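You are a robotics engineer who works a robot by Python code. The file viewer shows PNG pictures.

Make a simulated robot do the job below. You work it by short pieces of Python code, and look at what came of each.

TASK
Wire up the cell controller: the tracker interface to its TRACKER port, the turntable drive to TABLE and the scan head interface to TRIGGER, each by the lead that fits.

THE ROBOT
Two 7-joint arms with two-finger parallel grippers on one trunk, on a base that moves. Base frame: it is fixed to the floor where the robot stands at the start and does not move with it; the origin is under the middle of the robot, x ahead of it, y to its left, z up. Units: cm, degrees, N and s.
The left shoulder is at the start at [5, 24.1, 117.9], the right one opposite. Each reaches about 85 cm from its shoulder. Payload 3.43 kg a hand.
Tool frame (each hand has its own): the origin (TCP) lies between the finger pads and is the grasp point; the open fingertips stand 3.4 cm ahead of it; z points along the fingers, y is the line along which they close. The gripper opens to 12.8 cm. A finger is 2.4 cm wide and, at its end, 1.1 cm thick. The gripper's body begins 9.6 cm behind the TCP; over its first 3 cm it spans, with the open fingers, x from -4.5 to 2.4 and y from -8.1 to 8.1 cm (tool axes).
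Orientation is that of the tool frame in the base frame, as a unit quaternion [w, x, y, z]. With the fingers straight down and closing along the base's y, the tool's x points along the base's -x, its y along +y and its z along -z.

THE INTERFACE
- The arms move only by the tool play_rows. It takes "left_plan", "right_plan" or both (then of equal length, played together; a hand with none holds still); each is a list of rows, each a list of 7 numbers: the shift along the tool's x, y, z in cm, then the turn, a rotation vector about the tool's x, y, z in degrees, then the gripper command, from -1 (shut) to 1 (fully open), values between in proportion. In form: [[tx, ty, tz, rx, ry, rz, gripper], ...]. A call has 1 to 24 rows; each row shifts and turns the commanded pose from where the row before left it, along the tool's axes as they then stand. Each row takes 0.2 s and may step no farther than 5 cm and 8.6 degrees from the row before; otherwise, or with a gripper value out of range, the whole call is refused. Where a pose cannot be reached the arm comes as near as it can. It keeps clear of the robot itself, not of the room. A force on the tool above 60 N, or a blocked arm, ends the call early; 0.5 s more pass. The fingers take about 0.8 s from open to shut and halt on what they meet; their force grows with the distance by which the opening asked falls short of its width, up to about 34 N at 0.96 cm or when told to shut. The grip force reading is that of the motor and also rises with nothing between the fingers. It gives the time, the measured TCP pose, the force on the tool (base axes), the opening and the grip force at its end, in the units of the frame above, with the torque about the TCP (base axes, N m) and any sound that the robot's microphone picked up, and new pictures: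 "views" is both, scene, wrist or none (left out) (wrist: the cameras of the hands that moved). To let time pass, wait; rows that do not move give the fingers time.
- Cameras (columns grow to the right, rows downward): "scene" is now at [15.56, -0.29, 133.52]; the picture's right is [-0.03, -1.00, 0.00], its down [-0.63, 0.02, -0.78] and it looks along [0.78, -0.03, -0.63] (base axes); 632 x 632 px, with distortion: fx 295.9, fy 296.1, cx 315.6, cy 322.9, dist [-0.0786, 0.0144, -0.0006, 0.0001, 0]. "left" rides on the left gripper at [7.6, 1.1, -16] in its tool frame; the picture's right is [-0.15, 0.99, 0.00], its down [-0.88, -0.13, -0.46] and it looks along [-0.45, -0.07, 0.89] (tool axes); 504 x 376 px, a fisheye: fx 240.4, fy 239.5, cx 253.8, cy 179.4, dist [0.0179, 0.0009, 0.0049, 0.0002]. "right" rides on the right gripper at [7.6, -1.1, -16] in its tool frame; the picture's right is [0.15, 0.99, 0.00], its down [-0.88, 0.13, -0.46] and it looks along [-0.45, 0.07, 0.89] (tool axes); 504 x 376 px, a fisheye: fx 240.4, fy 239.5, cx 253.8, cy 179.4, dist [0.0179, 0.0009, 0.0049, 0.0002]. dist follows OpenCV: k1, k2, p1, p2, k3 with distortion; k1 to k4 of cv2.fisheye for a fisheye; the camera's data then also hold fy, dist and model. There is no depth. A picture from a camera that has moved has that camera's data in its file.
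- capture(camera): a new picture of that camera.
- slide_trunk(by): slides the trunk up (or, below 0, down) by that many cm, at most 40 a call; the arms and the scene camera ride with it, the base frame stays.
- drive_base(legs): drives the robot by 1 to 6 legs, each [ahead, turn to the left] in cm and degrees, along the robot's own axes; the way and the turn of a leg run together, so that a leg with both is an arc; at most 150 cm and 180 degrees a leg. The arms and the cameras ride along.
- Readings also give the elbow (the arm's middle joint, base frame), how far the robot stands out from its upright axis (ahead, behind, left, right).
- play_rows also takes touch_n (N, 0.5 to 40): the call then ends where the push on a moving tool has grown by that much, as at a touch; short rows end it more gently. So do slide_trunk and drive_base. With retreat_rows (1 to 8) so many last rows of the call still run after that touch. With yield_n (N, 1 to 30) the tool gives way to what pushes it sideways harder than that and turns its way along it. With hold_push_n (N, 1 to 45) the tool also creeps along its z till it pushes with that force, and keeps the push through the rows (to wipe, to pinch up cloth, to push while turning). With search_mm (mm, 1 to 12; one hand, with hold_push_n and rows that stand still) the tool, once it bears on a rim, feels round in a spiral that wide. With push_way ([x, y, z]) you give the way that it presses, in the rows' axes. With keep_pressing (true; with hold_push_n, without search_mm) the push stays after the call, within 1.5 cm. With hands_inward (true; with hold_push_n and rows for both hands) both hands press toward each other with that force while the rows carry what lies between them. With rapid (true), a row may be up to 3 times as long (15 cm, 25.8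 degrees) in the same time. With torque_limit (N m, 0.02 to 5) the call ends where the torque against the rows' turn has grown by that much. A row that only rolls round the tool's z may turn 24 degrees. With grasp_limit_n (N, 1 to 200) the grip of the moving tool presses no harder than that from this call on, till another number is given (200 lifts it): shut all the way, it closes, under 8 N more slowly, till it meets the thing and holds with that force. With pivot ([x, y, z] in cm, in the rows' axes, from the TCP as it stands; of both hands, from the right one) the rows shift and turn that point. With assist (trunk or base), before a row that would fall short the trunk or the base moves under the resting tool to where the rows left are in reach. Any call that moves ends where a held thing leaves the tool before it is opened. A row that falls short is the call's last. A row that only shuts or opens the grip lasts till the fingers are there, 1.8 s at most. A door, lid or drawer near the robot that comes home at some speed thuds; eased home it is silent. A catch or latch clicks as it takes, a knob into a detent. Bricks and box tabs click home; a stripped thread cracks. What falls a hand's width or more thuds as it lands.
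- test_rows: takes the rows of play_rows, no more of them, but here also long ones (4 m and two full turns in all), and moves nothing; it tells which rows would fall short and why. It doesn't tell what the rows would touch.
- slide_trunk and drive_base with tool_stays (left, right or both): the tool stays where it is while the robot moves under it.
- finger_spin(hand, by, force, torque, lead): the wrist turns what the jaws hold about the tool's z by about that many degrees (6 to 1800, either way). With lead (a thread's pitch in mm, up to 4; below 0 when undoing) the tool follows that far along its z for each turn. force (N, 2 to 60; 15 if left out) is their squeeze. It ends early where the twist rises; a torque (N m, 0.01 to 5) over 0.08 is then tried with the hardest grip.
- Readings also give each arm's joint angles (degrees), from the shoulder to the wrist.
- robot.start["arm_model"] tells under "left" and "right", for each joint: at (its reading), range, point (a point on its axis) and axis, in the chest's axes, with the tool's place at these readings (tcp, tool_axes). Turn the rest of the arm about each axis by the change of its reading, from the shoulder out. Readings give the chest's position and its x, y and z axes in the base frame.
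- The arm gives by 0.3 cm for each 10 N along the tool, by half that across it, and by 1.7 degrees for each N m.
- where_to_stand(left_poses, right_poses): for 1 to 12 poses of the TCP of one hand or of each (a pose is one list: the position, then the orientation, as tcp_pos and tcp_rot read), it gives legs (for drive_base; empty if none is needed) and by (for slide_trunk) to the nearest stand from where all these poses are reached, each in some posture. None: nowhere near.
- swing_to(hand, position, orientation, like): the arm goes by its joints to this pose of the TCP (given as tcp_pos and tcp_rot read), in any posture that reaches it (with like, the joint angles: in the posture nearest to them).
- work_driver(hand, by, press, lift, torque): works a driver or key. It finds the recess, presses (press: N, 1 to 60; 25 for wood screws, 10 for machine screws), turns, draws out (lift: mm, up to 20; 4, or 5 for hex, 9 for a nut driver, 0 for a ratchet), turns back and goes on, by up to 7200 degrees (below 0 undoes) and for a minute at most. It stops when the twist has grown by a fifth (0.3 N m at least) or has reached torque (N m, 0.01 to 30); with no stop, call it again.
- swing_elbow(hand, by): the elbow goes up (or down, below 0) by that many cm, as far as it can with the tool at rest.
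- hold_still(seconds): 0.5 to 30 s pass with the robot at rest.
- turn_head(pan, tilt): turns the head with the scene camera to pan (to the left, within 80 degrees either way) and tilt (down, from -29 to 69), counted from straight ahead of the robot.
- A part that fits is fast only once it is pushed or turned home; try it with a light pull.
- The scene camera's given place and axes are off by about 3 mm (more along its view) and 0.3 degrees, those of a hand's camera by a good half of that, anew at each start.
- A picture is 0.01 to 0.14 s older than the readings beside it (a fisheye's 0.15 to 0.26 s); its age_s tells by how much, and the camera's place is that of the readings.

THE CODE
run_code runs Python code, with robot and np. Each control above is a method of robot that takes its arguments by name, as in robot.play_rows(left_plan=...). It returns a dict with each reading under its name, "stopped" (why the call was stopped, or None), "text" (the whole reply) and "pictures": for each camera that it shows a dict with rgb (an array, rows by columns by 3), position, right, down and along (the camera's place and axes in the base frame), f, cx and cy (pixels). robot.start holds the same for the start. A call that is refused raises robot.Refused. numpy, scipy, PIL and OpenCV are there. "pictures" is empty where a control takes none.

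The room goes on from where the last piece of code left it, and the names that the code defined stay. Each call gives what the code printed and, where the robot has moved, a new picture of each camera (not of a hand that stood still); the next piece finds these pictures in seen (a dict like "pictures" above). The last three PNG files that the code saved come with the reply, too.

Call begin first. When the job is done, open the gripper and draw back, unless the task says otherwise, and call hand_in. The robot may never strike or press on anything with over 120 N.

Request:
begin()

```text
The code runs in /workdir/runs/start0.
time_s: 0.0
left_tcp_pos: [38.96, 20.64, 118.75]
left_tcp_rot: [-0.002, -0.001, 1.0, 0.0]
left_wrist_force: [0.0, -0.4, -0.7]
left_ft_torque: [0.01, 0.02, 0.0]
left_opening: 12.79
left_finger_force: 0.0
left_joint angles: [117.9, 43.9, -79.6, 100.6, 117.4, -114.0, 64.7]
left_elbow: [25.79, 44.33, 129.32]
right_tcp_pos: [29.78, -6.35, 118.71]
right_tcp_rot: [0.0, -0.001, 1.0, -0.001]
right_wrist_force: [-0.1, -0.4, -0.3]
right_ft_torque: [0.05, 0.03, 0.0]
right_opening: 12.8
right_finger_force: 0.1
right_joint angles: [118.5, 23.4, -72.1, 108.0, 125.5, -107.1, 94.4]
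right_elbow: [30.56, -34.56, 132.21]
trunk travel left (down, up): [-35.0, 5.1]
robot x, y, heading: [0.01, 0.04, 0.1]
stands out: [43.5, 28.0, 50.8, 40.9]
chest position: [-0.0, -0.07, 117.86]
chest axes: [[1.0, 0.0, 0.0], [0.0, 1.0, 0.0], [0.0, 0.0, 1.0]]
head pan, tilt: [-1.9, 39.1]
at 0 s; pictures: scene, right, left
```

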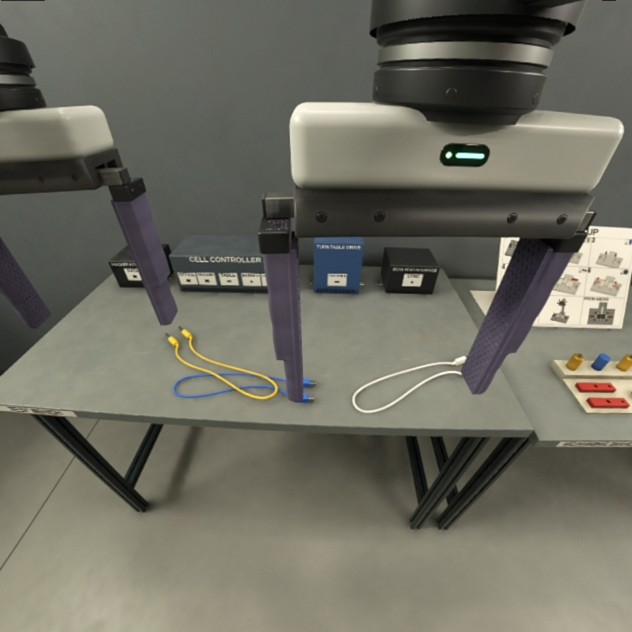

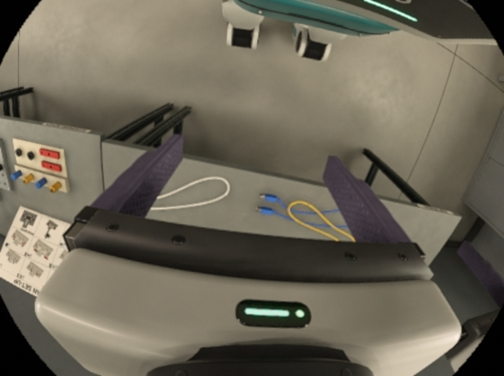

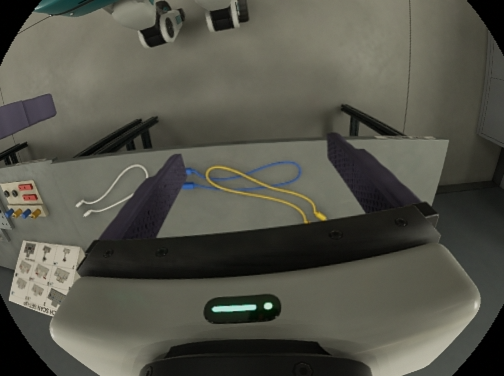

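```python
import pprint
s=robot.start
for k,v in s.items():
    if k!='pictures': print(k, v if k!='text' else '')
for k,p in s['pictures'].items():
    print(k,{a:(b if a!='rgb' else b.shape) for a,b in p.items()})
print([m for m in dir(robot) if not m.startswith('_')])
```

```text
stopped None
text 
time_s 0.0
left_tcp_pos [38.96, 20.64, 118.75]
left_tcp_rot [-0.002, -0.001, 1.0, 0.0]
left_wrist_force [0.0, -0.4, -0.7]
left_ft_torque [0.01, 0.02, 0.0]
left_opening 12.79
left_finger_force 0.0
left_joint angles [117.9, 43.9, -79.6, 100.6, 117.4, -114.0, 64.7]
left_elbow [25.79, 44.33, 129.32]
right_tcp_pos [29.78, -6.35, 118.71]
right_tcp_rot [0.0, -0.001, 1.0, -0.001]
right_wrist_force [-0.1, -0.4, -0.3]
right_ft_torque [0.05, 0.03, 0.0]
right_opening 12.8
right_finger_force 0.1
right_joint angles [118.5, 23.4, -72.1, 108.0, 125.5, -107.1, 94.4]
right_elbow [30.56, -34.56, 132.21]
trunk travel left (down, up) [-35.0, 5.1]
robot x, y, heading [0.01, 0.04, 0.1]
stands out [43.5, 28.0, 50.8, 40.9]
chest position [-0.0, -0.07, 117.86]
chest axes [[1.0, 0.0, 0.0], [0.0, 1.0, 0.0], [0.0, 0.0, 1.0]]
head pan, tilt [-1.9, 39.1]
arm_model {'left': {'at': [117.86, 43.92, -79.62, 100.64, 117.45, -114.02, 64.66], 'range': [[-66.0, 170.0], [-23.0, 147.0], [-147.0, 147.0], [2.0, 144.0], [-164.0, 164.0], [-115.0, 115.0], [-172.0, 172.0]], 'point': [[5.0, 17.68, 0.0], [5.0, 24.12, 0.0], [10.92, 30.57, 3.13], [25.78, 44.2, 11.39], [30.99, 37.39, 16.15], [39.0, 20.58, 24.47], [38.99, 20.57, 18.97]], 'axis': [[0.0, -1.0, 0.0], [-0.4674, 0.0, 0.8841], [-0.6368, -0.6937, -0.3366], [0.5702, -0.1298, -0.8112], [-0.3926, 0.8243, -0.4078], [-0.9032, -0.4292, 0.002], [0.0014, 0.0017, 1.0]], 'slides': [False, False, False, False, False, False, False], 'tcp': [38.97, 20.54, 0.87], 'tool_axes': [[-1.0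, -0.0014, 0.0014], [-0.0014, 1.0, -0.0017], [-0.0014, -0.0017, -1.0]]}, 'right': {'at': [118.48, 23.38, -72.05, 107.97, 125.54, -107.08, 94.39], 'range': [[-66.0, 170.0], [-23.0, 147.0], [-147.0, 147.0], [2.0, 144.0], [-164.0, 164.0], [-115.0, 115.0], [-172.0, 172.0]], 'point': [[5.0, -17.67, 0.0], [5.0, -24.11, 0.0], [12.5, -27.81, 4.07], [30.38, -34.67, 14.47], [31.33, -25.74, 18.4], [29.84, -6.3, 24.4], [29.84, -6.29, 18.9]], 'axis': [[0.0, -1.0, 0.0], [0.4769, 0.0, -0.8789], [0.8068, -0.3969, 0.4378], [-0.5612, -0.2829, 0.7779], [-0.073, 0.9531, 0.2939], [0.9971, 0.0764, -0.0001], [-0.0001, 0.0002, -1.0]], 'slides': [False, False, False, False, False, False, False], 'tcp': [29.84, -6.29, 0.8], 'tool_axes': [[-1.0, 0.0001, 0.0001], [0.0001, 1.0, 0.0002], [-0.0001, 0.0002, -1.0]]}}
scene {'position': array([ 15.56,  -0.29, 133.52]), 'right': array([-0.0333, -0.9994,  0.    ]), 'down': array([-0.6298,  0.021 , -0.7765]), 'along': array([ 0.7761, -0.0259, -0.6301]), 'f': 295.9, 'cx': 315.6, 'cy': 322.9, 'fy': 296.1, 'dist': array([-0.0786,  0.0144, -0.0006,  0.0001,  0.    ]), 'model': 'radial', 'age_s': 0.041, 'rgb': (632, 632, 3)}
right {'position': array([ 22.25,  -7.53, 134.65]), 'right': array([-1.456e-01,  9.893e-01,  6.000e-04]), 'down': array([0.8799, 0.1293, 0.4573]), 'along': array([ 0.4523,  0.0672, -0.8894]), 'f': 240.4, 'cx': 253.8, 'cy': 179.4, 'fy': 239.5, 'dist': array([0.0179, 0.0009, 0.0049, 0.0002]), 'model': 'fisheye', 'age_s': 0.229, 'rgb': (376, 504, 3)}
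left {'position': array([ 31.38,  21.56, 134.69]), 'right': array([ 0.1441,  0.9895, -0.0014]), 'down': array([ 0.8812, -0.1277,  0.4552]), 'along': array([ 0.4502, -0.0668, -0.8903]), 'f': 240.4, 'cx': 253.8, 'cy': 179.4, 'fy': 239.5, 'dist': array([0.0179, 0.0009, 0.0049, 0.0002]), 'model': 'fisheye', 'age_s': 0.243, 'rgb': (376, 504, 3)}
['Refused', 'start']
at 0 s; pictures: none, as the robot has not moved
```

```python
import cv2, time
from PIL import Image
from scipy.spatial.transform import Rotation as Rot
ST=dict(robot.start)
def upd(r):
    for k,v in r.items():
        if k not in('pictures','text'): ST[k]=v
    return r
def q2R(q): return Rot.from_quat([q[1],q[2],q[3],q[0]]).as_matrix()
def R2q(R):
    q=Rot.from_matrix(R).as_quat(); return [float(q[3]),float(q[0]),float(q[1]),float(q[2])]
def pose(h): return np.array(ST[h+'_tcp_pos'],float), q2R(ST[h+'_tcp_rot'])
GR={'left':1.0,'right':1.0}
def gval(w): return float(np.clip(w/12.8*2-1,-1,1))
def rows_to(p0,R0,p1,R1,g,step=4.0,astep=7.5,n=None):
    p1=np.array(p1,float)
    rv=Rot.from_matrix(R0.T@R1).as_rotvec()
    if n is None: n=max(1,int(np.ceil(max(np.linalg.norm(p1-p0)/step,np.degrees(np.linalg.norm(rv))/astep))))
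    rows=[];R=R0.copy();d=(p1-p0)/n
    dR=Rot.from_rotvec(rv/n).as_matrix()
    for i in range(n):
        rows.append([*map(float,R.T@d),*map(float,np.degrees(rv/n)),float(g)]); R=R@dR
    return rows
def brief(r,hs=('left','right')):
    for h in hs:
        if h+'_tcp_pos' in r:
            print(h,'p',r[h+'_tcp_pos'],'q',r[h+'_tcp_rot'],'F',r.get(h+'_wrist_force'),'T',r.get(h+'_ft_torque'),'open',r.get(h+'_opening'),'gf',r.get(h+'_finger_force'))
    if r.get('stopped'): print('STOPPED:',r['stopped'])
    for k in r:
        if 'sound' in k or 'heard' in k: print(k,r[k])
def move(h,p=None,R=None,g=None,step=4.0,astep=7.5,views='none',quiet=False,**kw):
    p0,R0=pose(h)
    if p is None:p=p0
    if R is None:R=R0
    if g is not None: GR[h]=g
    rows=rows_to(p0,R0,p,R,GR[h],step,astep)
    while rows:
        ch,rows=rows[:24],rows[24:]
        a={h+'_plan':ch}
        if views!='none' and not rows:a['views']=views
        r=upd(robot.play_rows(**a,**kw))
        if r['stopped']:break
    if not quiet: brief(r,(h,))
    return r
def move2(pl,Rl,pr,Rr,step=4.0,astep=7.5,**kw):
    a=pose('left');b=pose('right')
    n=max(len(rows_to(*a,pl,Rl,0,step,astep)),len(rows_to(*b,pr,Rr,0,step,astep)))
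    L=rows_to(*a,pl,Rl,GR['left'],n=n);Rr_=rows_to(*b,pr,Rr,GR['right'],n=n)
    for i in range(0,n,24):
        r=upd(robot.play_rows(left_plan=L[i:i+24],right_plan=Rr_[i:i+24],**kw))
        if r['stopped']:break
    brief(r);return r
def Kof(c): return np.array([[c['f'],0,c['cx']],[0,c.get('fy',c['f']),c['cy']],[0,0,1.]])
def Rcam(c): return np.array([c['right'],c['down'],c['along']],float).T
def ray(c,u,v):
    pt=np.array([[[u,v]]],float)
    if c['model']=='fisheye': n=cv2.fisheye.undistortPoints(pt,Kof(c),np.array(c['dist'],float))[0,0]
    else: n=cv2.undistortPointsIter(pt,Kof(c),np.array(c['dist'],float),None,None,(3,100,1e-10))[0,0]
    d=Rcam(c)@np.array([n[0],n[1],1.]);return np.array(c['position'],float),d/np.linalg.norm(d)
def onz(c,u,v,z):
    o,d=ray(c,u,v);return o+d*(z-o[2])/d[2]
def onplane(c,u,v,p,n):
    o,d=ray(c,u,v);n=np.array(n,float);return o+d*((np.array(p)-o)@n)/(d@n)
def proj(c,P):
    P=np.atleast_2d(np.array(P,float));X=(P-c['position'])@Rcam(c)
    if c['model']=='fisheye':
        r=np.hypot(X[:,0],X[:,1]);th=np.arctan2(r,X[:,2]);k=c['dist']
        td=th*(1+k[0]*th**2+k[1]*th**4+k[2]*th**6+k[3]*th**8);s=td/np.maximum(r,1e-9)
        return np.c_[c['f']*X[:,0]*s+c['cx'],c['fy']*X[:,1]*s+c['cy']]
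    return cv2.projectPoints(X.reshape(-1,1,3),np.zeros(3),np.zeros(3),Kof(c),np.array(c['dist'],float))[0].reshape(-1,2)
def tri(obs):
    A=np.zeros((3,3));b=np.zeros(3);rs=[ray(*o) for o in obs]
    for o,d in rs:
        M=np.eye(3)-np.outer(d,d);A+=M;b+=M@o
    P=np.linalg.solve(A,b)
    return P,[round(float(np.linalg.norm(np.cross(P-o,d))),2) for o,d in rs]
def crop(c,x0,y0,x1,y1,s,name,grid=True,marks=None):
    im=c['rgb'][y0:y1,x0:x1]
    im=cv2.resize(im,None,fx=s,fy=s,interpolation=cv2.INTER_CUBIC).copy()
    if grid:
        st=10 if s>=6 else (20 if s>=3 else 50)
        for x in range(-(-x0//st)*st,x1,st):
            X=int((x-x0+.5)*s);cv2.line(im,(X,0),(X,8),(255,0,0),1);cv2.putText(im,str(x),(X-12,20),0,.38,(255,60,60),1)
        for y in range(-(-y0//st)*st,y1,st):
            Y=int((y-y0+.5)*s);cv2.line(im,(0,Y),(8,Y),(255,0,0),1);cv2.putText(im,str(y),(10,Y+4),0,.38,(255,60,60),1)
    if marks is not None:
        for u,v in marks: cv2.drawMarker(im,(int((u-x0+.5)*s),int((v-y0+.5)*s)),(255,0,255),0,9,1)
    Image.fromarray(im).save(name)
def cap(n):
    r=robot.capture(camera=n)
    return r['pictures'][n]
np.set_printoptions(precision=2,suppress=True)
RD=q2R([0,0,1,0])
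r=move2([30,45,118],RD,[30,-42,118],RD)
```

```text
left p [31.81, 40.32, 117.98] q [0.001, 0.0, 1.0, 0.0] F [0.1, 0.5, 0.4] T [0.0, -0.01, 0.02] open 12.79 gf 0.0
right p [29.93, -37.81, 118.02] q [0.0, -0.001, 1.0, -0.001] F [-0.2, -0.2, -0.4] T [-0.02, -0.05, 0.0] open 12.8 gf 0.0
at 3 s; pictures: scene, right, left
```

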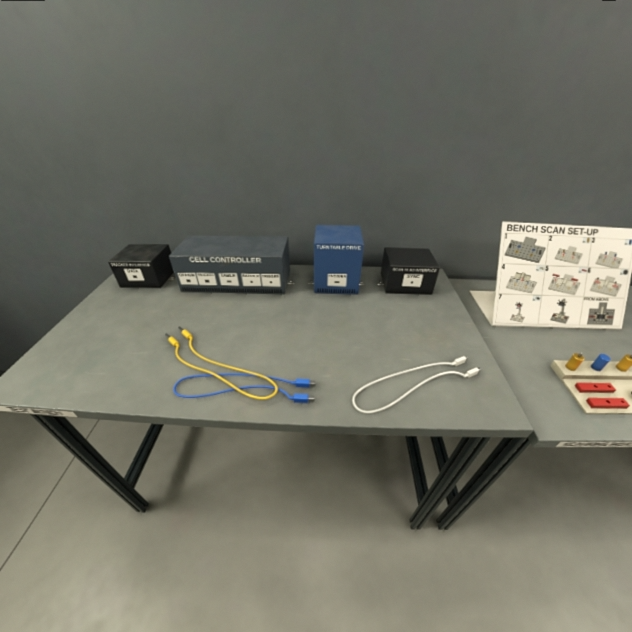

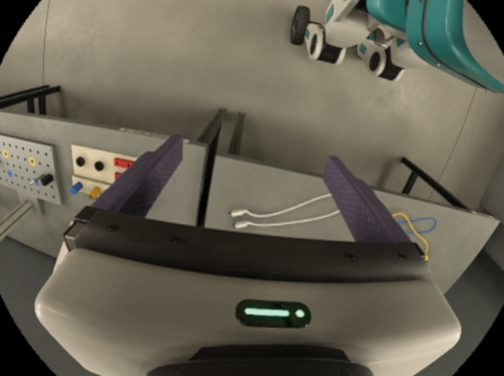

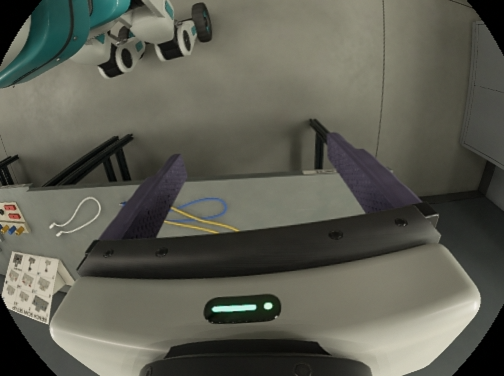

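```python
print(r['text'])
S0=seen['scene'];L0=seen['left'];R0c=seen['right']
crop(S0,100,215,300,305,6,'a.png');crop(S0,290,215,450,305,6,'b.png');crop(S0,150,315,500,425,3,'c.png')
```

```text
time_s: 2.5
left_tcp_pos: [31.81, 40.32, 117.98]
left_tcp_rot: [0.001, 0.0, 1.0, 0.0]
left_wrist_force: [0.1, 0.5, 0.4]
left_ft_torque: [0.0, -0.01, 0.02]
left_opening: 12.79
left_finger_force: 0.0
left_joint angles: [168.1, 73.4, -133.1, 107.6, 118.6, -115.6, 32.8]
left_elbow: [8.31, 53.29, 127.61]
left hand out of reach, approached as far as the arm can: row 8 (row 8: joint 1, 6 at its end (1 is at the shoulder); short by 2.0 cm and 0.0 degrees)
right_tcp_pos: [29.93, -37.81, 118.02]
right_tcp_rot: [0.0, -0.001, 1.0, -0.001]
right_wrist_force: [-0.2, -0.2, -0.4]
right_ft_torque: [-0.02, -0.05, 0.0]
right_opening: 12.8
right_finger_force: 0.0
right_joint angles: [168.8, 73.4, -130.9, 113.0, 122.6, -115.3, 39.4]
right_elbow: [8.31, -53.39, 127.72]
left joints allow a turn about the tool's z of: [200.0, -140.0]
right joints allow a turn about the tool's z of: [130.0, -210.0]
trunk travel left (down, up): [-35.0, 5.1]
robot x, y, heading: [0.01, 0.04, 0.1]
stands out: [36.5, 28.0, 60.1, 60.2]
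chest position: [0.09, 0.05, 117.93]
chest axes: [[1.0, 0.0, 0.0], [0.0, 1.0, 0.0001], [0.0, -0.0001, 1.0]]
head pan, tilt: [-1.9, 39.1]
at 3 s; pictures: a.png, b.png, c.png
```

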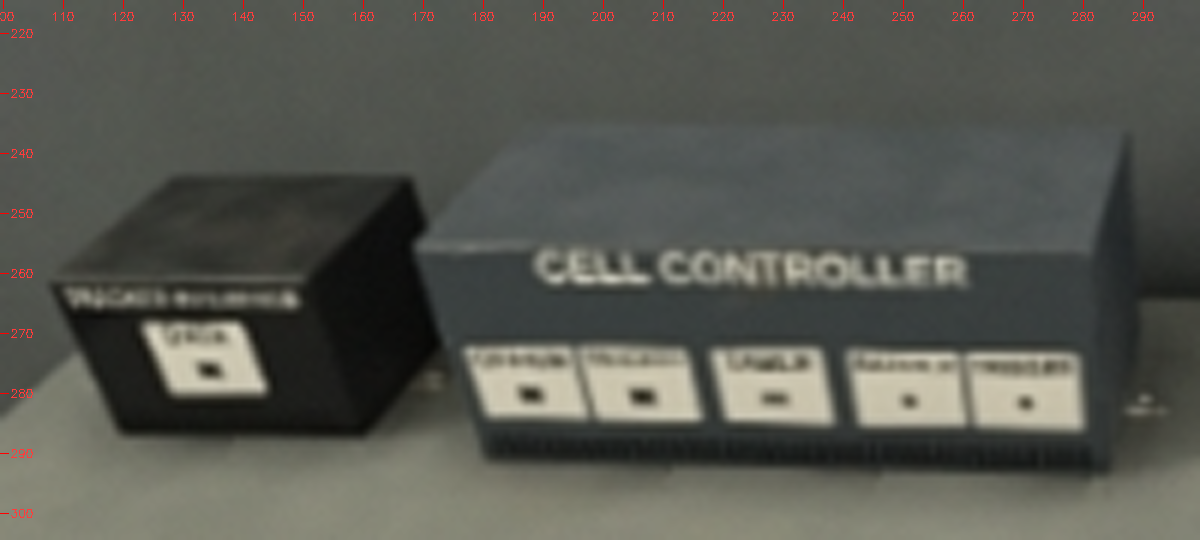

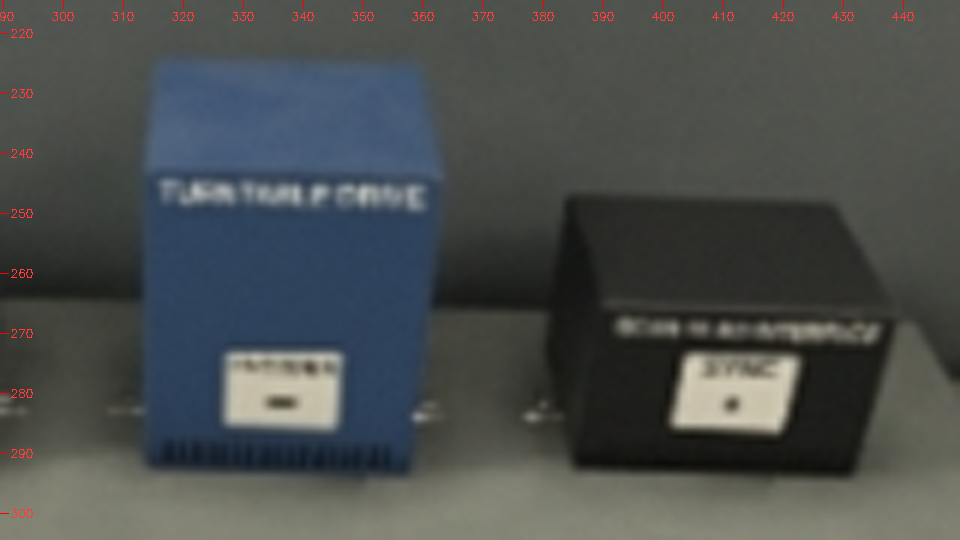

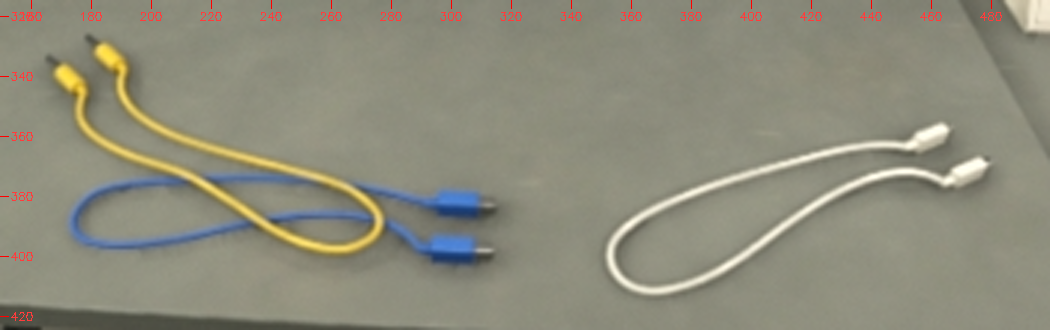

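```python
print(tri([(S0,473,372),(R0c,238,213),(L0,53,225)]))
print(tri([(S0,460,360),(R0c,241,225),(L0,59,234)]))
for z in (74,):
  for n,uv in dict(y1=(173,340),y2=(186,333),b1=(302,382),b2=(300,397),w1=(460,360),w2=(473,372),trL=(120,287),trR=(160,287),cL=(180,291),cR=(284,293),dL=(314,292),dR=(358,293),sL=(385,292),sR=(432,293),eL=(0,405),eR=(533,430),bk=(300,264)).items():
    print(n,onz(S0,*uv,z))
```

```text
(array([ 58.51, -37.72,  82.83]), [0.35, 0.06, 0.34])
(array([ 62.21, -36.35,  83.16]), [0.25, 0.13, 0.14])
y1 [82.17 40.8  74.  ]
y2 [85.32 37.73 74.  ]
b1 [64.98  1.55 74.  ]
b2 [60.28  2.04 74.  ]
w1 [ 71.02 -42.84  74.  ]
w2 [ 66.44 -44.63  74.  ]
trL [113.77  73.07  74.  ]
trR [112.91  56.54  74.  ]
cL [109.66  47.57  74.  ]
cR [106.69   8.22  74.  ]
dL [106.97  -2.76  74.  ]
dR [105.79 -18.84  74.  ]
sL [106.17 -28.94  74.  ]
sR [105.06 -46.41  74.  ]
eL [58.5  78.48 74.  ]
eR [ 48.37 -51.2   74.  ]
bk [128.88   2.55  74.  ]
at 3 s; pictures: none, as the robot has not moved
```

```python
for z in (82.3,):
  for n,uv in dict(y1=(173,340),y2=(186,333),b1=(302,382),b2=(300,397),w1=(460,360),w2=(473,372),trL=(120,287),trR=(160,287),cL=(180,291),cR=(284,293),dL=(314,292),dR=(358,293),sL=(385,292),sR=(432,293),eL=(0,405),eR=(533,430),bk=(300,264)).items():
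    print(n,onz(S0,*uv,z))
for n,uv in dict(tr=(134.5,276),c1=(188,280),c2=(206.5,280.5),c3=(228.5,281),c4=(251,281.3),c5=(270.5,281.5),d=(336.5,281.5),s=(411,282)).items():
    print(n,onplane(S0,*uv,[94,0,0],[1,0,0]))
print(robot.test_rows(left_plan=[[0,0,0,0,0,0,1]]))
```

```text
y1 [72.89 35.07 82.3 ]
y2 [75.6  32.43 82.3 ]
b1 [58.1   1.29 82.3 ]
b2 [54.05  1.71 82.3 ]
w1 [ 63.3  -36.91  82.3 ]
w2 [ 59.36 -38.46  82.3 ]
trL [100.09  62.85  82.3 ]
trR [99.35 48.62 82.3 ]
cL [96.56 40.9  82.3 ]
cR [93.99  7.03 82.3 ]
dL [94.24 -2.42 82.3 ]
dR [ 93.22 -16.25  82.3 ]
sL [ 93.55 -24.95  82.3 ]
sR [ 92.59 -39.99  82.3 ]
eL [52.52 67.51 82.3 ]
eR [ 43.8  -44.11  82.3 ]
bk [113.1    2.16  82.3 ]
tr [94.   52.14 89.72]
c1 [94.   36.01 87.79]
c2 [94.   30.37 87.45]
c3 [94.   23.67 87.08]
c4 [94.   16.82 86.8 ]
c5 [94.   10.88 86.58]
d [94.   -9.36 86.15]
s [ 94.   -32.86  85.6 ]
{'stopped': None, 'text': 'every row is in reach', 'every row is in reach': '', 'pictures': {}}
at 3 s; pictures: scene
```

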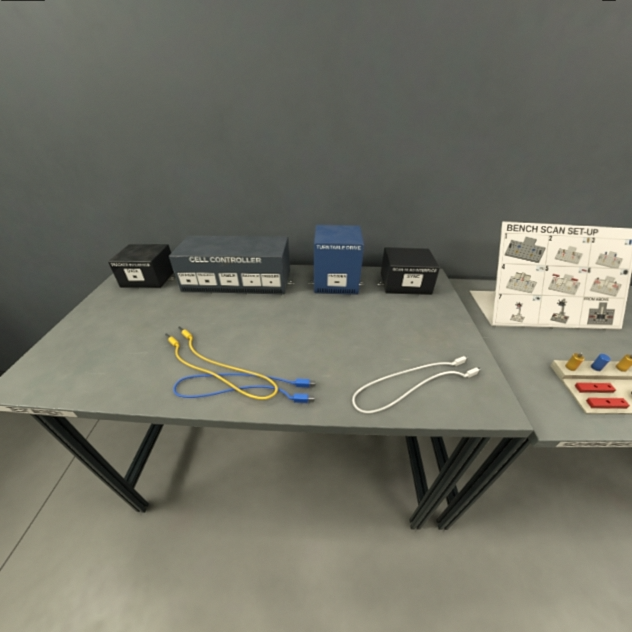

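```python
def Rtool(yaw=0,tilt=0,roll=0):
    # fingers down, tilted forward by tilt (fingers point ahead), whole turned by yaw about base z
    return Rot.from_euler('z',yaw,degrees=True).as_matrix()@Rot.from_euler('y',-tilt,degrees=True).as_matrix()@RD@Rot.from_euler('z',roll,degrees=True).as_matrix()
print(Rtool(0,30))
for t in (0,20,30,45):
    q=R2q(Rtool(-4.4,t))
    print(t,robot.where_to_stand(left_poses=[[93,30,90,*q],[96,55,90,*q]])['text'])
crop(L0,0,0,260,130,4,'a.png');crop(R0c,260,0,504,130,4,'b.png')
print(onz(L0,205,40,3),onz(L0,180,58,3),onz(L0,120,78,3),onz(R0c,298,42,3),onz(R0c,325,62,3),onz(R0c,385,78,3))
```

```text
[[-0.87  0.    0.5 ]
 [ 0.    1.    0.  ]
 [-0.5   0.   -0.87]]
0 legs: [[0.0, 36.9], [37.5, 0.0], [0.0, -66.9]]
by: 0.0
20 legs: [[0.0, 36.9], [37.5, 0.0], [0.0, -51.9]]
by: 0.0
30 legs: [[0.0, 26.6], [33.54, 0.0], [0.0, -41.6]]
by: 0.0
45 legs: [[0.0, 26.6], [33.54, 0.0], [0.0, -26.6]]
by: 0.0
[ 6.23 18.3   3.  ] [12.83  3.15  3.  ] [ 14.12 -35.48   3.  ] [  5.51 -17.93   3.  ] [13.03 -1.57  3.  ] [12.34 36.35  3.  ]
at 3 s; pictures: scene, a.png, b.png
```

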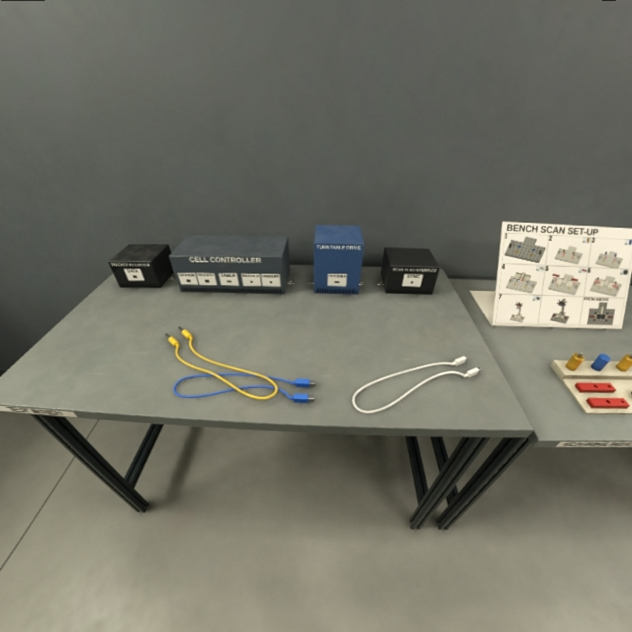

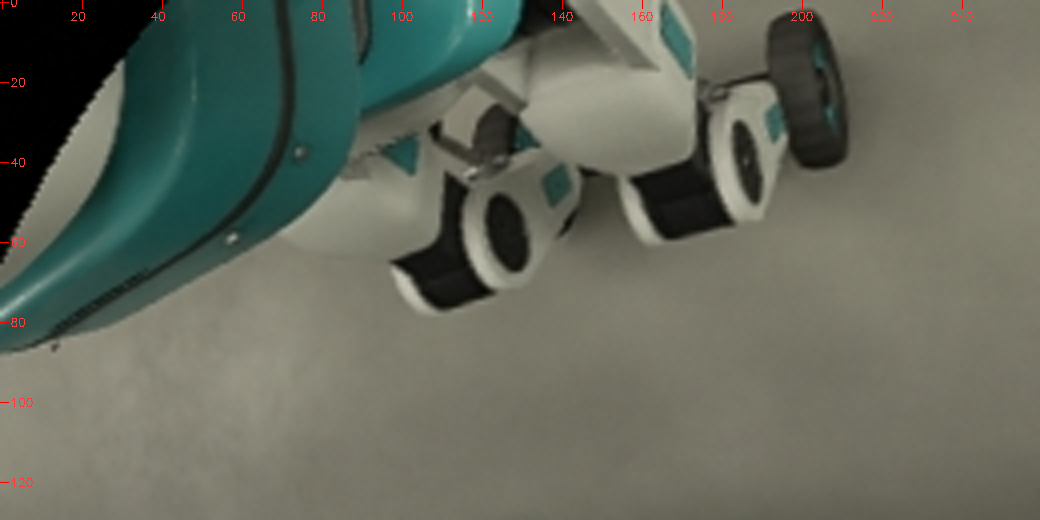

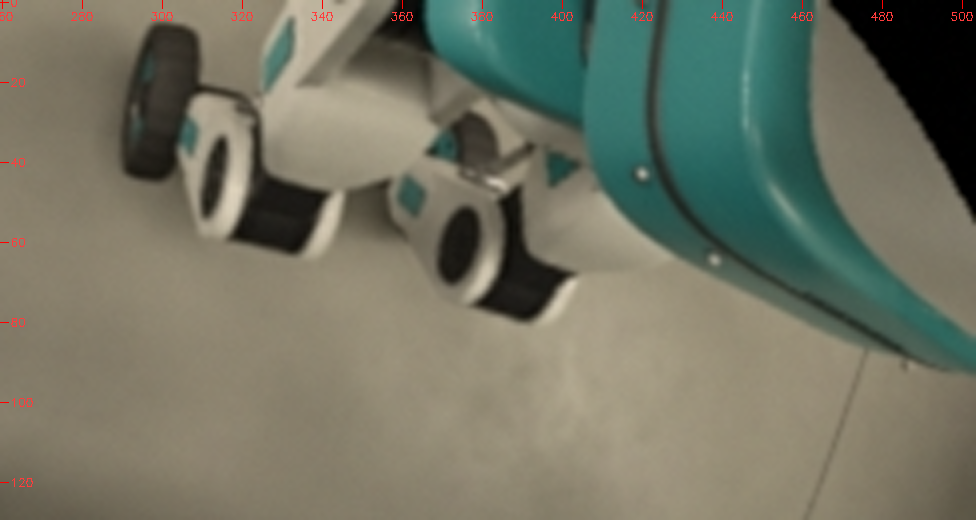

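```python
from scipy.optimize import least_squares
AM=robot.start['arm_model']
def rotm(a,t):
    a=np.array(a,float);a=a/np.linalg.norm(a);K=np.array([[0,-a[2],a[1]],[a[2],0,-a[0]],[-a[1],a[0],0]])
    return np.eye(3)+np.sin(t)*K+(1-np.cos(t))*K@K
def fk(h,q,full=False):
    m=AM[h];R=np.eye(3);t=np.zeros(3);pts=[]
    for i in range(7):
        p=np.array(m['point'][i]);pts.append(R@p+t)
        Ri=rotm(m['axis'][i],np.radians(q[i]-m['at'][i]))
        t=R@(p-Ri@p)+t;R=R@Ri
    P=R@np.array(m['tcp'])+t;Rt=R@np.array(m['tool_axes']).T
    return (P,Rt,pts) if full else (P,Rt)
def chest(st=None):
    if st is None: return np.array(ST['chest position'],float),np.array(ST['chest axes'],float).T
    x,y,hd,z=st;return np.array([x,y,z],float),Rot.from_euler('z',hd,degrees=True).as_matrix()
def ik(h,p,R,st=None,q0=None,tries=6,margin=4):
    c,Rc=chest(st);pl=Rc.T@(np.array(p,float)-c);Rl=Rc.T@R
    rg=np.array(AM[h]['range']);lo=rg[:,0]+margin;hi=rg[:,1]-margin;mid=(lo+hi)/2
    def f(q,w,ref):
        P,Rt=fk(h,q);return np.r_[P-pl,30*Rot.from_matrix(Rl.T@Rt).as_rotvec(),w*(q-ref)/(hi-lo)]
    best=None;rng=np.random.default_rng(0)
    for k in range(tries):
        s=np.clip(np.array(q0 if q0 is not None else AM[h]['at'],float),lo+.1,hi-.1) if k==0 else rng.uniform(lo,hi)
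        ref=mid if q0 is None else np.array(q0,float)
        o=least_squares(f,s,bounds=(lo,hi),args=(0.3,ref),max_nfev=60)
        e=np.linalg.norm(o.fun[:6])
        if best is None or e<best[0]-0.05: best=(e,o.x)
        if e<0.1:break
    return best
P,Rt,pts=fk('left',ST['left_joint angles'],True);print(P+chest()[0],np.array(pts))
print(np.linalg.norm(pts[3]-pts[1]),np.linalg.norm(pts[5]-pts[3]),np.linalg.norm(P-pts[5]))
t0=time.time()
for st in ([24,8,-4.4,118],[24,8,-4.4,108]):
  for t in (0,20,30,45):
    print(st,t,[(h,y,round(ik(h,[x,y,89],Rtool(-4.4,t),st,tries=2)[0],1)) for h,x,y in (('left',97,56),('left',93,31),('left',92,11),('right',92,11),('right',91,-9),('right',90,-32))])
print(time.time()-t0)
```

```text
[ 31.9   40.47 117.97] [[ 5.   17.68  0.  ]
 [ 5.   24.12  0.  ]
 [ 5.55 33.03  2.6 ]
 [ 8.46 53.41  9.75]
 [16.33 50.42 14.78]
 [31.77 40.46 23.64]
 [31.77 40.45 18.14]]
31.060343380116333 30.062589183664585 23.60005308566639
[24, 8, -4.4, 118] 0 [('left', 56, np.float64(7.6)), ('left', 31, np.float64(1.0)), ('left', 11, np.float64(2.9)), ('right', 11, np.float64(7.6)), ('right', -9, np.float64(2.7)), ('right', -32, np.float64(3.0))]
[24, 8, -4.4, 118] 20 [('left', 56, np.float64(2.0)), ('left', 31, np.float64(0.0)), ('left', 11, np.float64(0.0)), ('right', 11, np.float64(2.5)), ('right', -9, np.float64(0.0)), ('right', -32, np.float64(0.0))]
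[24, 8, -4.4, 118] 30 [('left', 56, np.float64(0.0)), ('left', 31, np.float64(0.0)), ('left', 11, np.float64(0.0)), ('right', 11, np.float64(0.4)), ('right', -9, np.float64(0.0)), ('right', -32, np.float64(0.0))]
[24, 8, -4.4, 118] 45 [('left', 56, np.float64(0.0)), ('left', 31, np.float64(0.0)), ('left', 11, np.float64(0.0)), ('right', 11, np.float64(0.0)), ('right', -9, np.float64(0.0)), ('right', -32, np.float64(0.0))]
[24, 8, -4.4, 108] 0 [('left', 56, np.float64(7.5)), ('left', 31, np.float64(1.0)), ('left', 11, np.float64(2.8)), ('right', 11, np.float64(7.6)), ('right', -9, np.float64(2.6)), ('right', -32, np.float64(3.0))]
[24, 8, -4.4, 108] 20 [('left', 56, np.float64(1.8)), ('left', 31, np.float64(0.0)), ('left', 11, np.float64(0.0)), ('right', 11, np.float64(2.3)), ('right', -9, np.float64(0.0)), ('right', -32, np.float64(0.0))]
[24, 8, -4.4, 108] 30 [('left', 56, np.float64(0.0)), ('left', 31, np.float64(0.0)), ('left', 11, np.float64(0.0)), ('right', 11, np.float64(0.0)), ('right', -9, np.float64(0.0)), ('right', -32, np.float64(0.0))]
[24, 8, -4.4, 108] 45 [('left', 56, np.float64(0.0)), ('left', 31, np.float64(0.0)), ('left', 11, np.float64(0.0)), ('right', 11, np.float64(0.0)), ('right', -9, np.float64(0.0)), ('right', -32, np.float64(0.0))]
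14.29913878440857
at 3 s; pictures: none, as the robot has not moved
```

```python
def info(r):
    for l in r['text'].split('\n'):
        if any(w in l for w in('reach','short','stop','sound','click','thud','bump','touch','heard','felt','went','slid','left the','search')) and not l.startswith('trunk travel'): print('  >>',l)
_brief=brief
def brief(r,hs=('left','right')):
    _brief(r,hs);info(r)
r=move2([36,33,112],Rtool(0,15),[36,-33,112],Rtool(0,15))
r=upd(robot.drive_base(legs=[[0,30],[16,0],[0,-34.4]]));print(r['text'])
```

```text
left p [35.86, 33.16, 112.03] q [0.131, -0.001, 0.991, -0.004] F [-0.3, 0.2, 0.0] T [0.0, 0.02, 0.0] open 12.79 gf 0.1
right p [36.12, -33.15, 111.98] q [0.13, 0.0, 0.992, 0.003] F [0.9, -0.6, -0.2] T [0.03, 0.0, 0.01] open 12.8 gf 0.0
time_s: 9.2
left_tcp_pos: [52.18, 38.5, 112.12]
left_tcp_rot: [0.131, 0.034, 0.991, -0.008]
left_wrist_force: [0.0, 0.3, 0.1]
left_ft_torque: [-0.01, 0.03, 0.01]
left_opening: 12.79
left_finger_force: 0.1
left_joint angles: [149.7, 76.9, -117.4, 125.9, 107.4, -97.4, 47.9]
left_elbow: [28.03, 61.0, 124.66]
right_tcp_pos: [47.63, -27.54, 111.89]
right_tcp_rot: [0.13, 0.04, 0.991, -0.003]
right_wrist_force: [-0.2, 0.0, -0.4]
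right_ft_torque: [-0.02, 0.03, -0.02]
right_opening: 12.8
right_finger_force: 0.2
right_joint angles: [150.7, 76.3, -119.0, 125.5, 107.3, -96.8, 48.1]
right_elbow: [20.37, -46.39, 125.48]
trunk travel left (down, up): [-34.8, 5.3]
robot x, y, heading: [14.32, 8.27, -4.1]
stands out: [38.1, 28.0, 60.5, 60.5]
chest position: [13.95, 8.05, 117.68]
chest axes: [[0.9975, -0.0713, 0.0], [0.0713, 0.9975, 0.0], [0.0, 0.0, 1.0]]
head pan, tilt: [-1.9, 39.1]
at 9 s; pictures: scene, right, left
```

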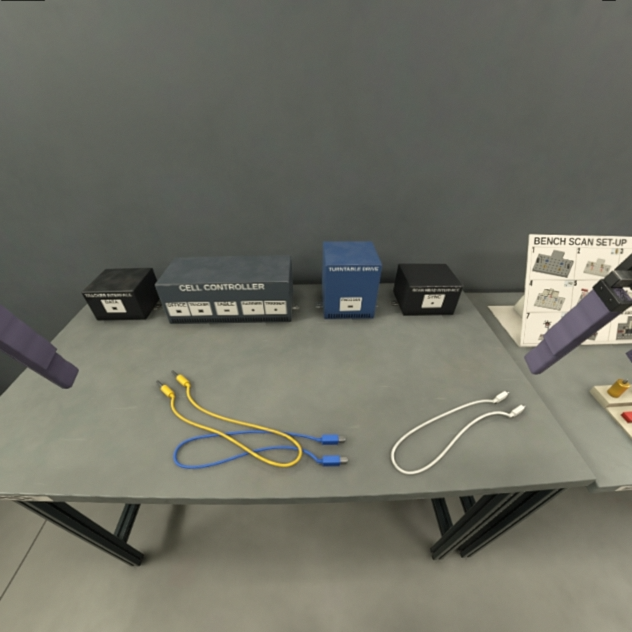

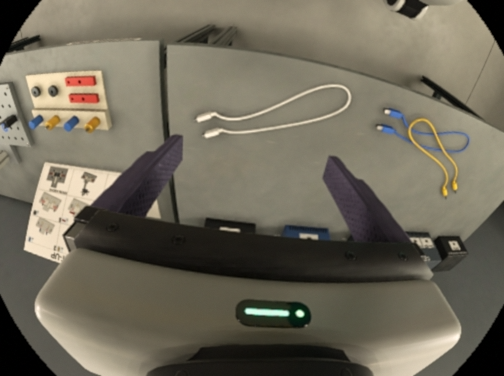

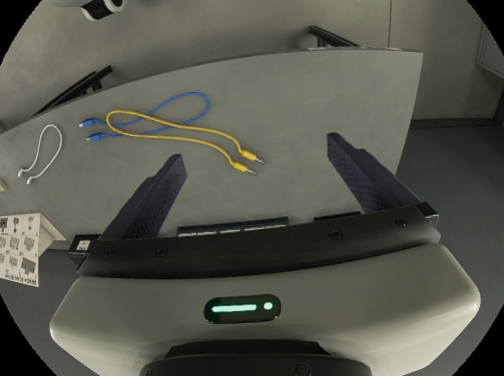

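```python
S1=seen['scene'];L1=seen['left'];R1=seen['right']
print(tri([(S1,502,397),(R1,212,133),(S0,460,360)]),tri([(S1,518,410),(R1,204,117),(S0,473,372)]))
print(tri([(S1,330,439),(L1,95,138),(R1,386,129),(S0,302,382)]),tri([(S1,331,461),(L1,88,123),(R1,393,113),(S0,300,397)]))
print(tri([(S1,166,390),(L1,249,155),(S0,173,340)]),tri([(S1,182,380),(L1,240,167),(S0,186,333)]))
def swing(h,p,R,like=None,quiet=False):
    kw={} if like is None else {'like':[float(a) for a in like]}
    r=upd(robot.swing_to(hand=h,position=[float(a) for a in p],orientation=R2q(R),**kw))
    if not quiet: brief(r,(h,));print(r[h+'_joint angles'],r[h+'_elbow'])
    return r
def up(c,name,s=2,box=None,marks=None):
    # upright (turned 180) enlarged view with true pixel coordinates on the rulers
    H,W=c['rgb'].shape[:2]
    x0,y0,x1,y1=box if box else (0,0,W,H)
    x0=max(0,int(x0));y0=max(0,int(y0));x1=min(W,int(x1));y1=min(H,int(y1))
    im=cv2.resize(c['rgb'][y0:y1,x0:x1][::-1,::-1].copy(),None,fx=s,fy=s,interpolation=cv2.INTER_CUBIC)
    st=5 if s>=10 else 10 if s>=5 else (20 if s>=3 else 50)
    for x in range(-(-x0//st)*st,x1,st):
        X=int((x1-1-x+.5)*s);cv2.line(im,(X,0),(X,8),(255,0,0),1);cv2.putText(im,str(x),(X-12,20),0,.38,(255,60,60),1)
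    for y in range(-(-y0//st)*st,y1,st):
        Y=int((y1-1-y+.5)*s);cv2.line(im,(0,Y),(8,Y),(255,0,0),1);cv2.putText(im,str(y),(10,Y+4),0,.38,(255,60,60),1)
    if marks is not None:
        for u,v in marks: cv2.drawMarker(im,(int((x1-1-u+.5)*s),int((y1-1-v+.5)*s)),(255,0,255),0,9,1)
    Image.fromarray(im).save(name)
r=move2([73,34,92],Rtool(0,10),[62,-37,92],Rtool(-20,10))
```

```text
(array([ 62.16, -36.31,  83.25]), [0.02, 0.23, 0.24]) (array([ 58.58, -37.9 ,  83.1 ]), [0.15, 0.23, 0.1])
(array([57.28,  0.96, 82.96]), [0.14, 0.19, 0.41, 0.38]) (array([53.3 ,  1.34, 82.77]), [0.12, 0.2, 0.45, 0.47])
(array([71.06, 34.11, 83.73]), [0.14, 0.31, 0.19]) (array([73.7 , 31.43, 83.72]), [0.09, 0.2, 0.16])
left p [72.96, 33.81, 91.95] q [0.086, 0.0, 0.996, 0.002] F [-0.4, 0.6, 0.3] T [0.01, -0.02, -0.02] open 12.79 gf 0.0
right p [61.77, -37.04, 92.06] q [0.085, 0.172, 0.981, -0.015] F [1.0, -0.3, -0.4] T [-0.01, -0.04, -0.02] open 12.8 gf 0.0
at 11 s; pictures: scene, right, left
```

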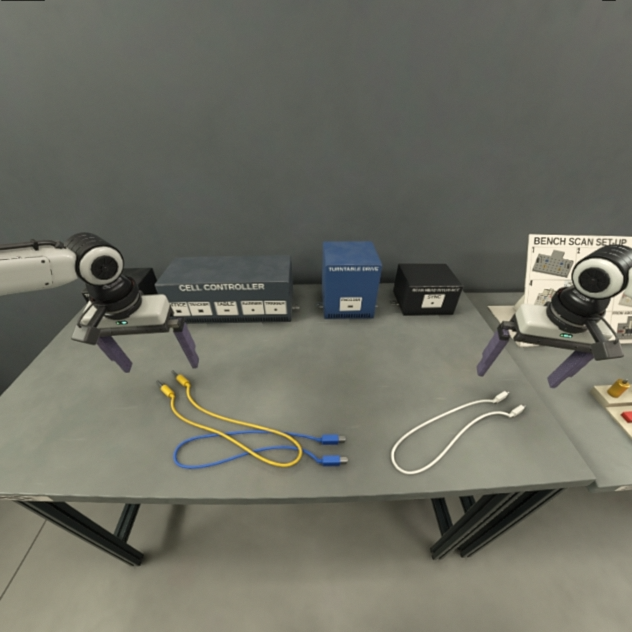

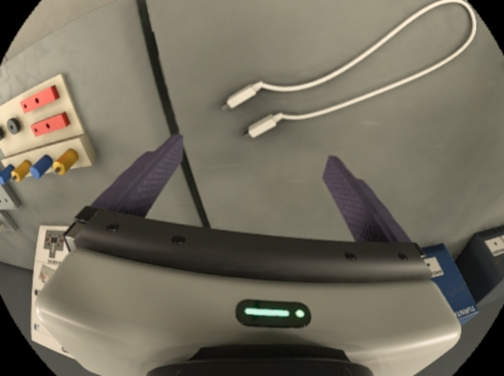

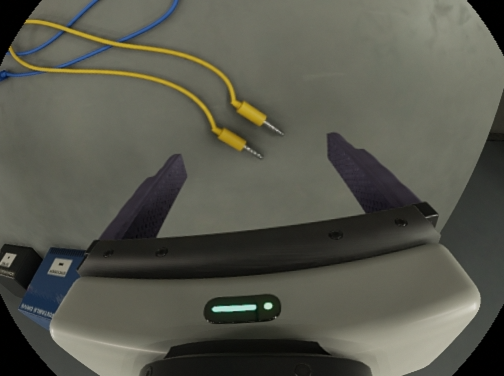

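```python
S2=seen['scene'];L2=seen['left'];R2=seen['right']
up(R2,'a.png',10,(205,70,305,150));up(L2,'b.png',10,(200,90,300,170));crop(S2,305,422,360,475,14,'c.png')
```

```text
at 11 s; pictures: a.png, b.png, c.png
```

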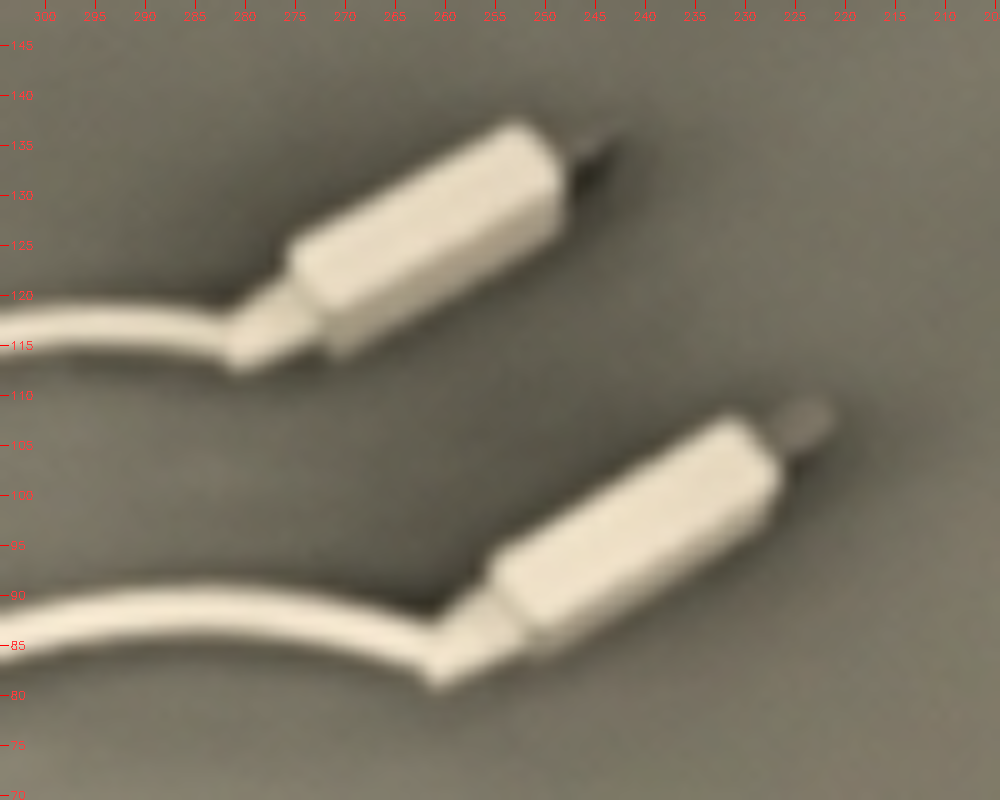

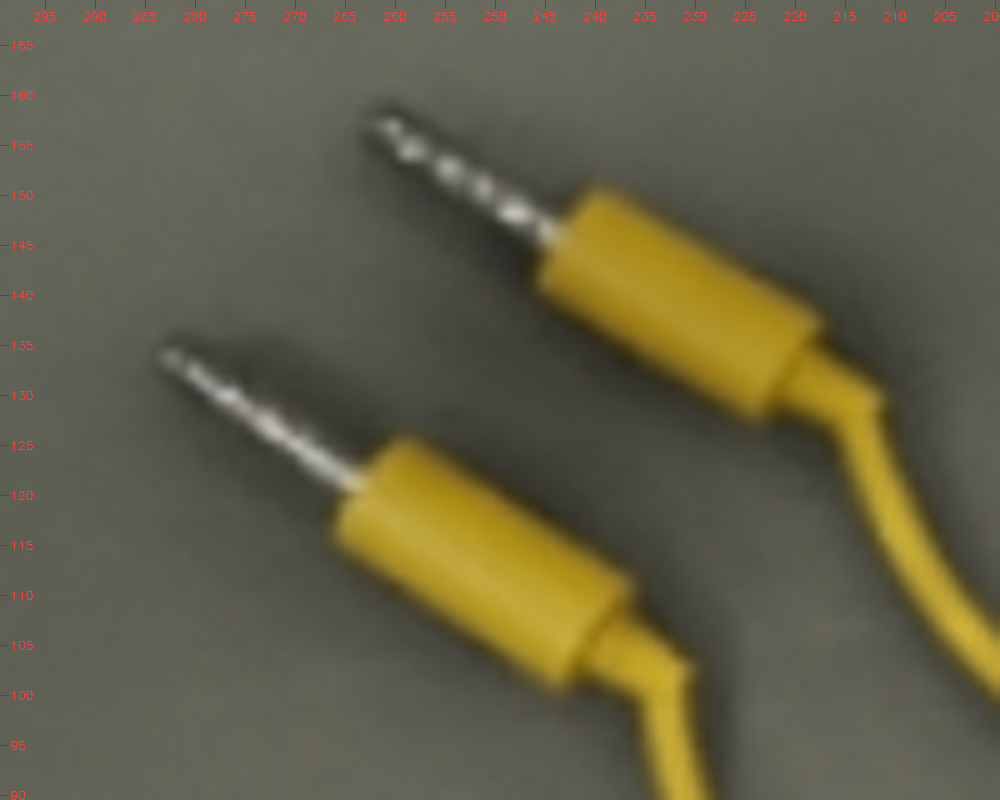

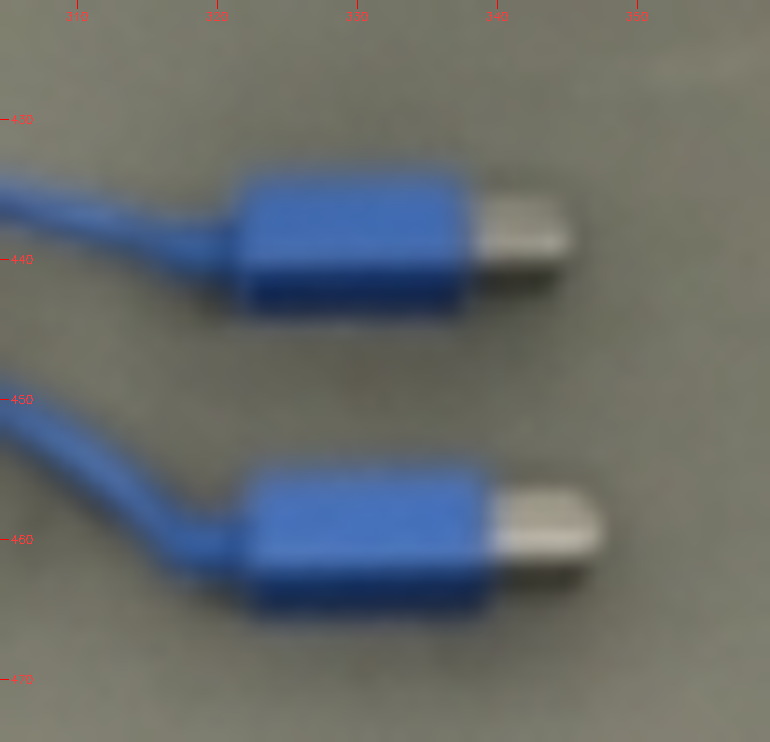

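```python
r=move2([66,34,98],Rtool(-4,40),[62,-20,98],Rtool(-4,40))
r=upd(robot.drive_base(legs=[[10,0]]));brief(r);print(r['robot x, y, heading'])
r=move2([87,33,92],Rtool(-4.4,55),[85,-9,92],Rtool(-4.4,55))
print(r['left_elbow'],r['right_elbow'],r['left_joint angles'],r['right_joint angles'])
```

```text
left p [65.92, 34.1, 97.92] q [0.344, 0.032, 0.938, -0.015] F [0.0, -0.1, 0.8] T [0.03, 0.01, -0.03] open 12.79 gf 0.1
right p [62.32, -19.98, 98.28] q [0.342, 0.034, 0.939, -0.011] F [-0.1, 0.5, 0.2] T [0.02, -0.02, 0.03] open 12.8 gf 0.0
left p [75.71, 33.47, 97.96] q [0.344, 0.031, 0.938, -0.014] F [0.8, 0.2, 0.4] T [0.01, 0.0, 0.02] open 12.79 gf 0.0
right p [72.11, -20.68, 98.31] q [0.343, 0.034, 0.939, -0.011] F [-0.2, -0.6, -0.6] T [-0.02, -0.01, 0.02] open 12.8 gf 0.0
[23.99, 7.26, -4.3]
left p [87.06, 33.25, 92.06] q [0.461, 0.037, 0.886, -0.02] F [0.0, 0.5, 0.2] T [0.03, -0.01, -0.07] open 12.79 gf 0.1
right p [85.06, -9.09, 92.17] q [0.463, 0.034, 0.886, -0.017] F [0.5, 0.3, -0.1] T [0.02, 0.04, -0.02] open 12.8 gf 0.1
[50.31, 55.6, 118.44] [54.28, -32.43, 118.23] [97.6, 58.6, -122.0, 108.2, 20.6, -42.7, 90.9] [93.8, 28.8, -116.3, 102.5, 26.1, -63.4, 102.7]
at 16 s; pictures: scene, right, left
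```

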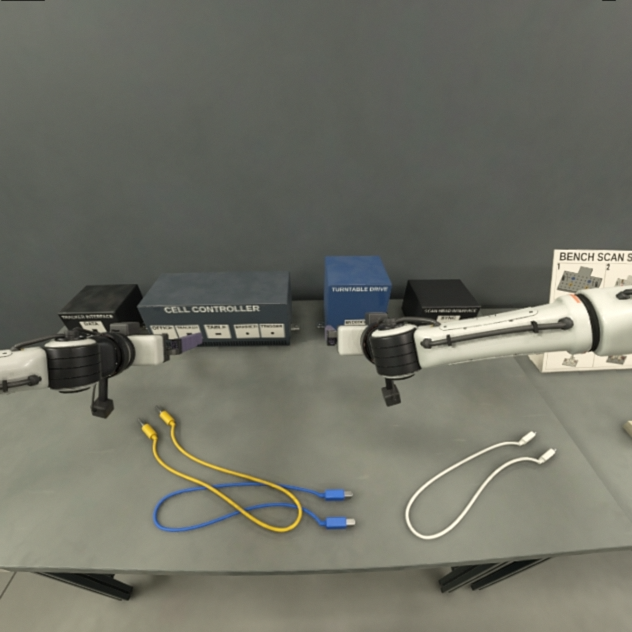

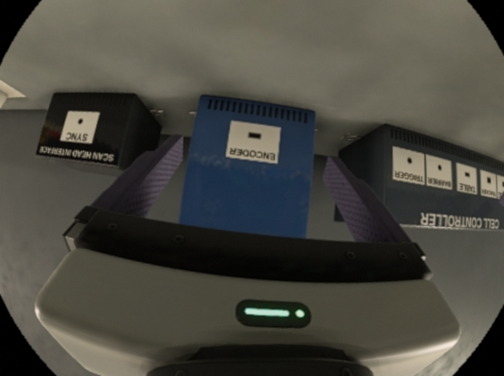

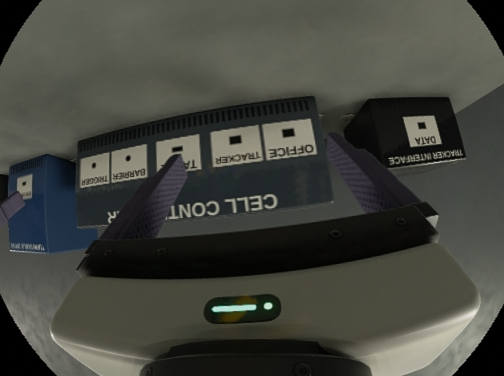

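```python
S3=seen['scene'];L3=seen['left'];R3=seen['right']
up(L3,'a.png',7,(150,110,325,180));up(R3,'b.png',12,(220,112,290,170));up(L3,'c.png',12,(395,105,450,155))
```

```text
at 16 s; pictures: a.png, b.png, c.png
```

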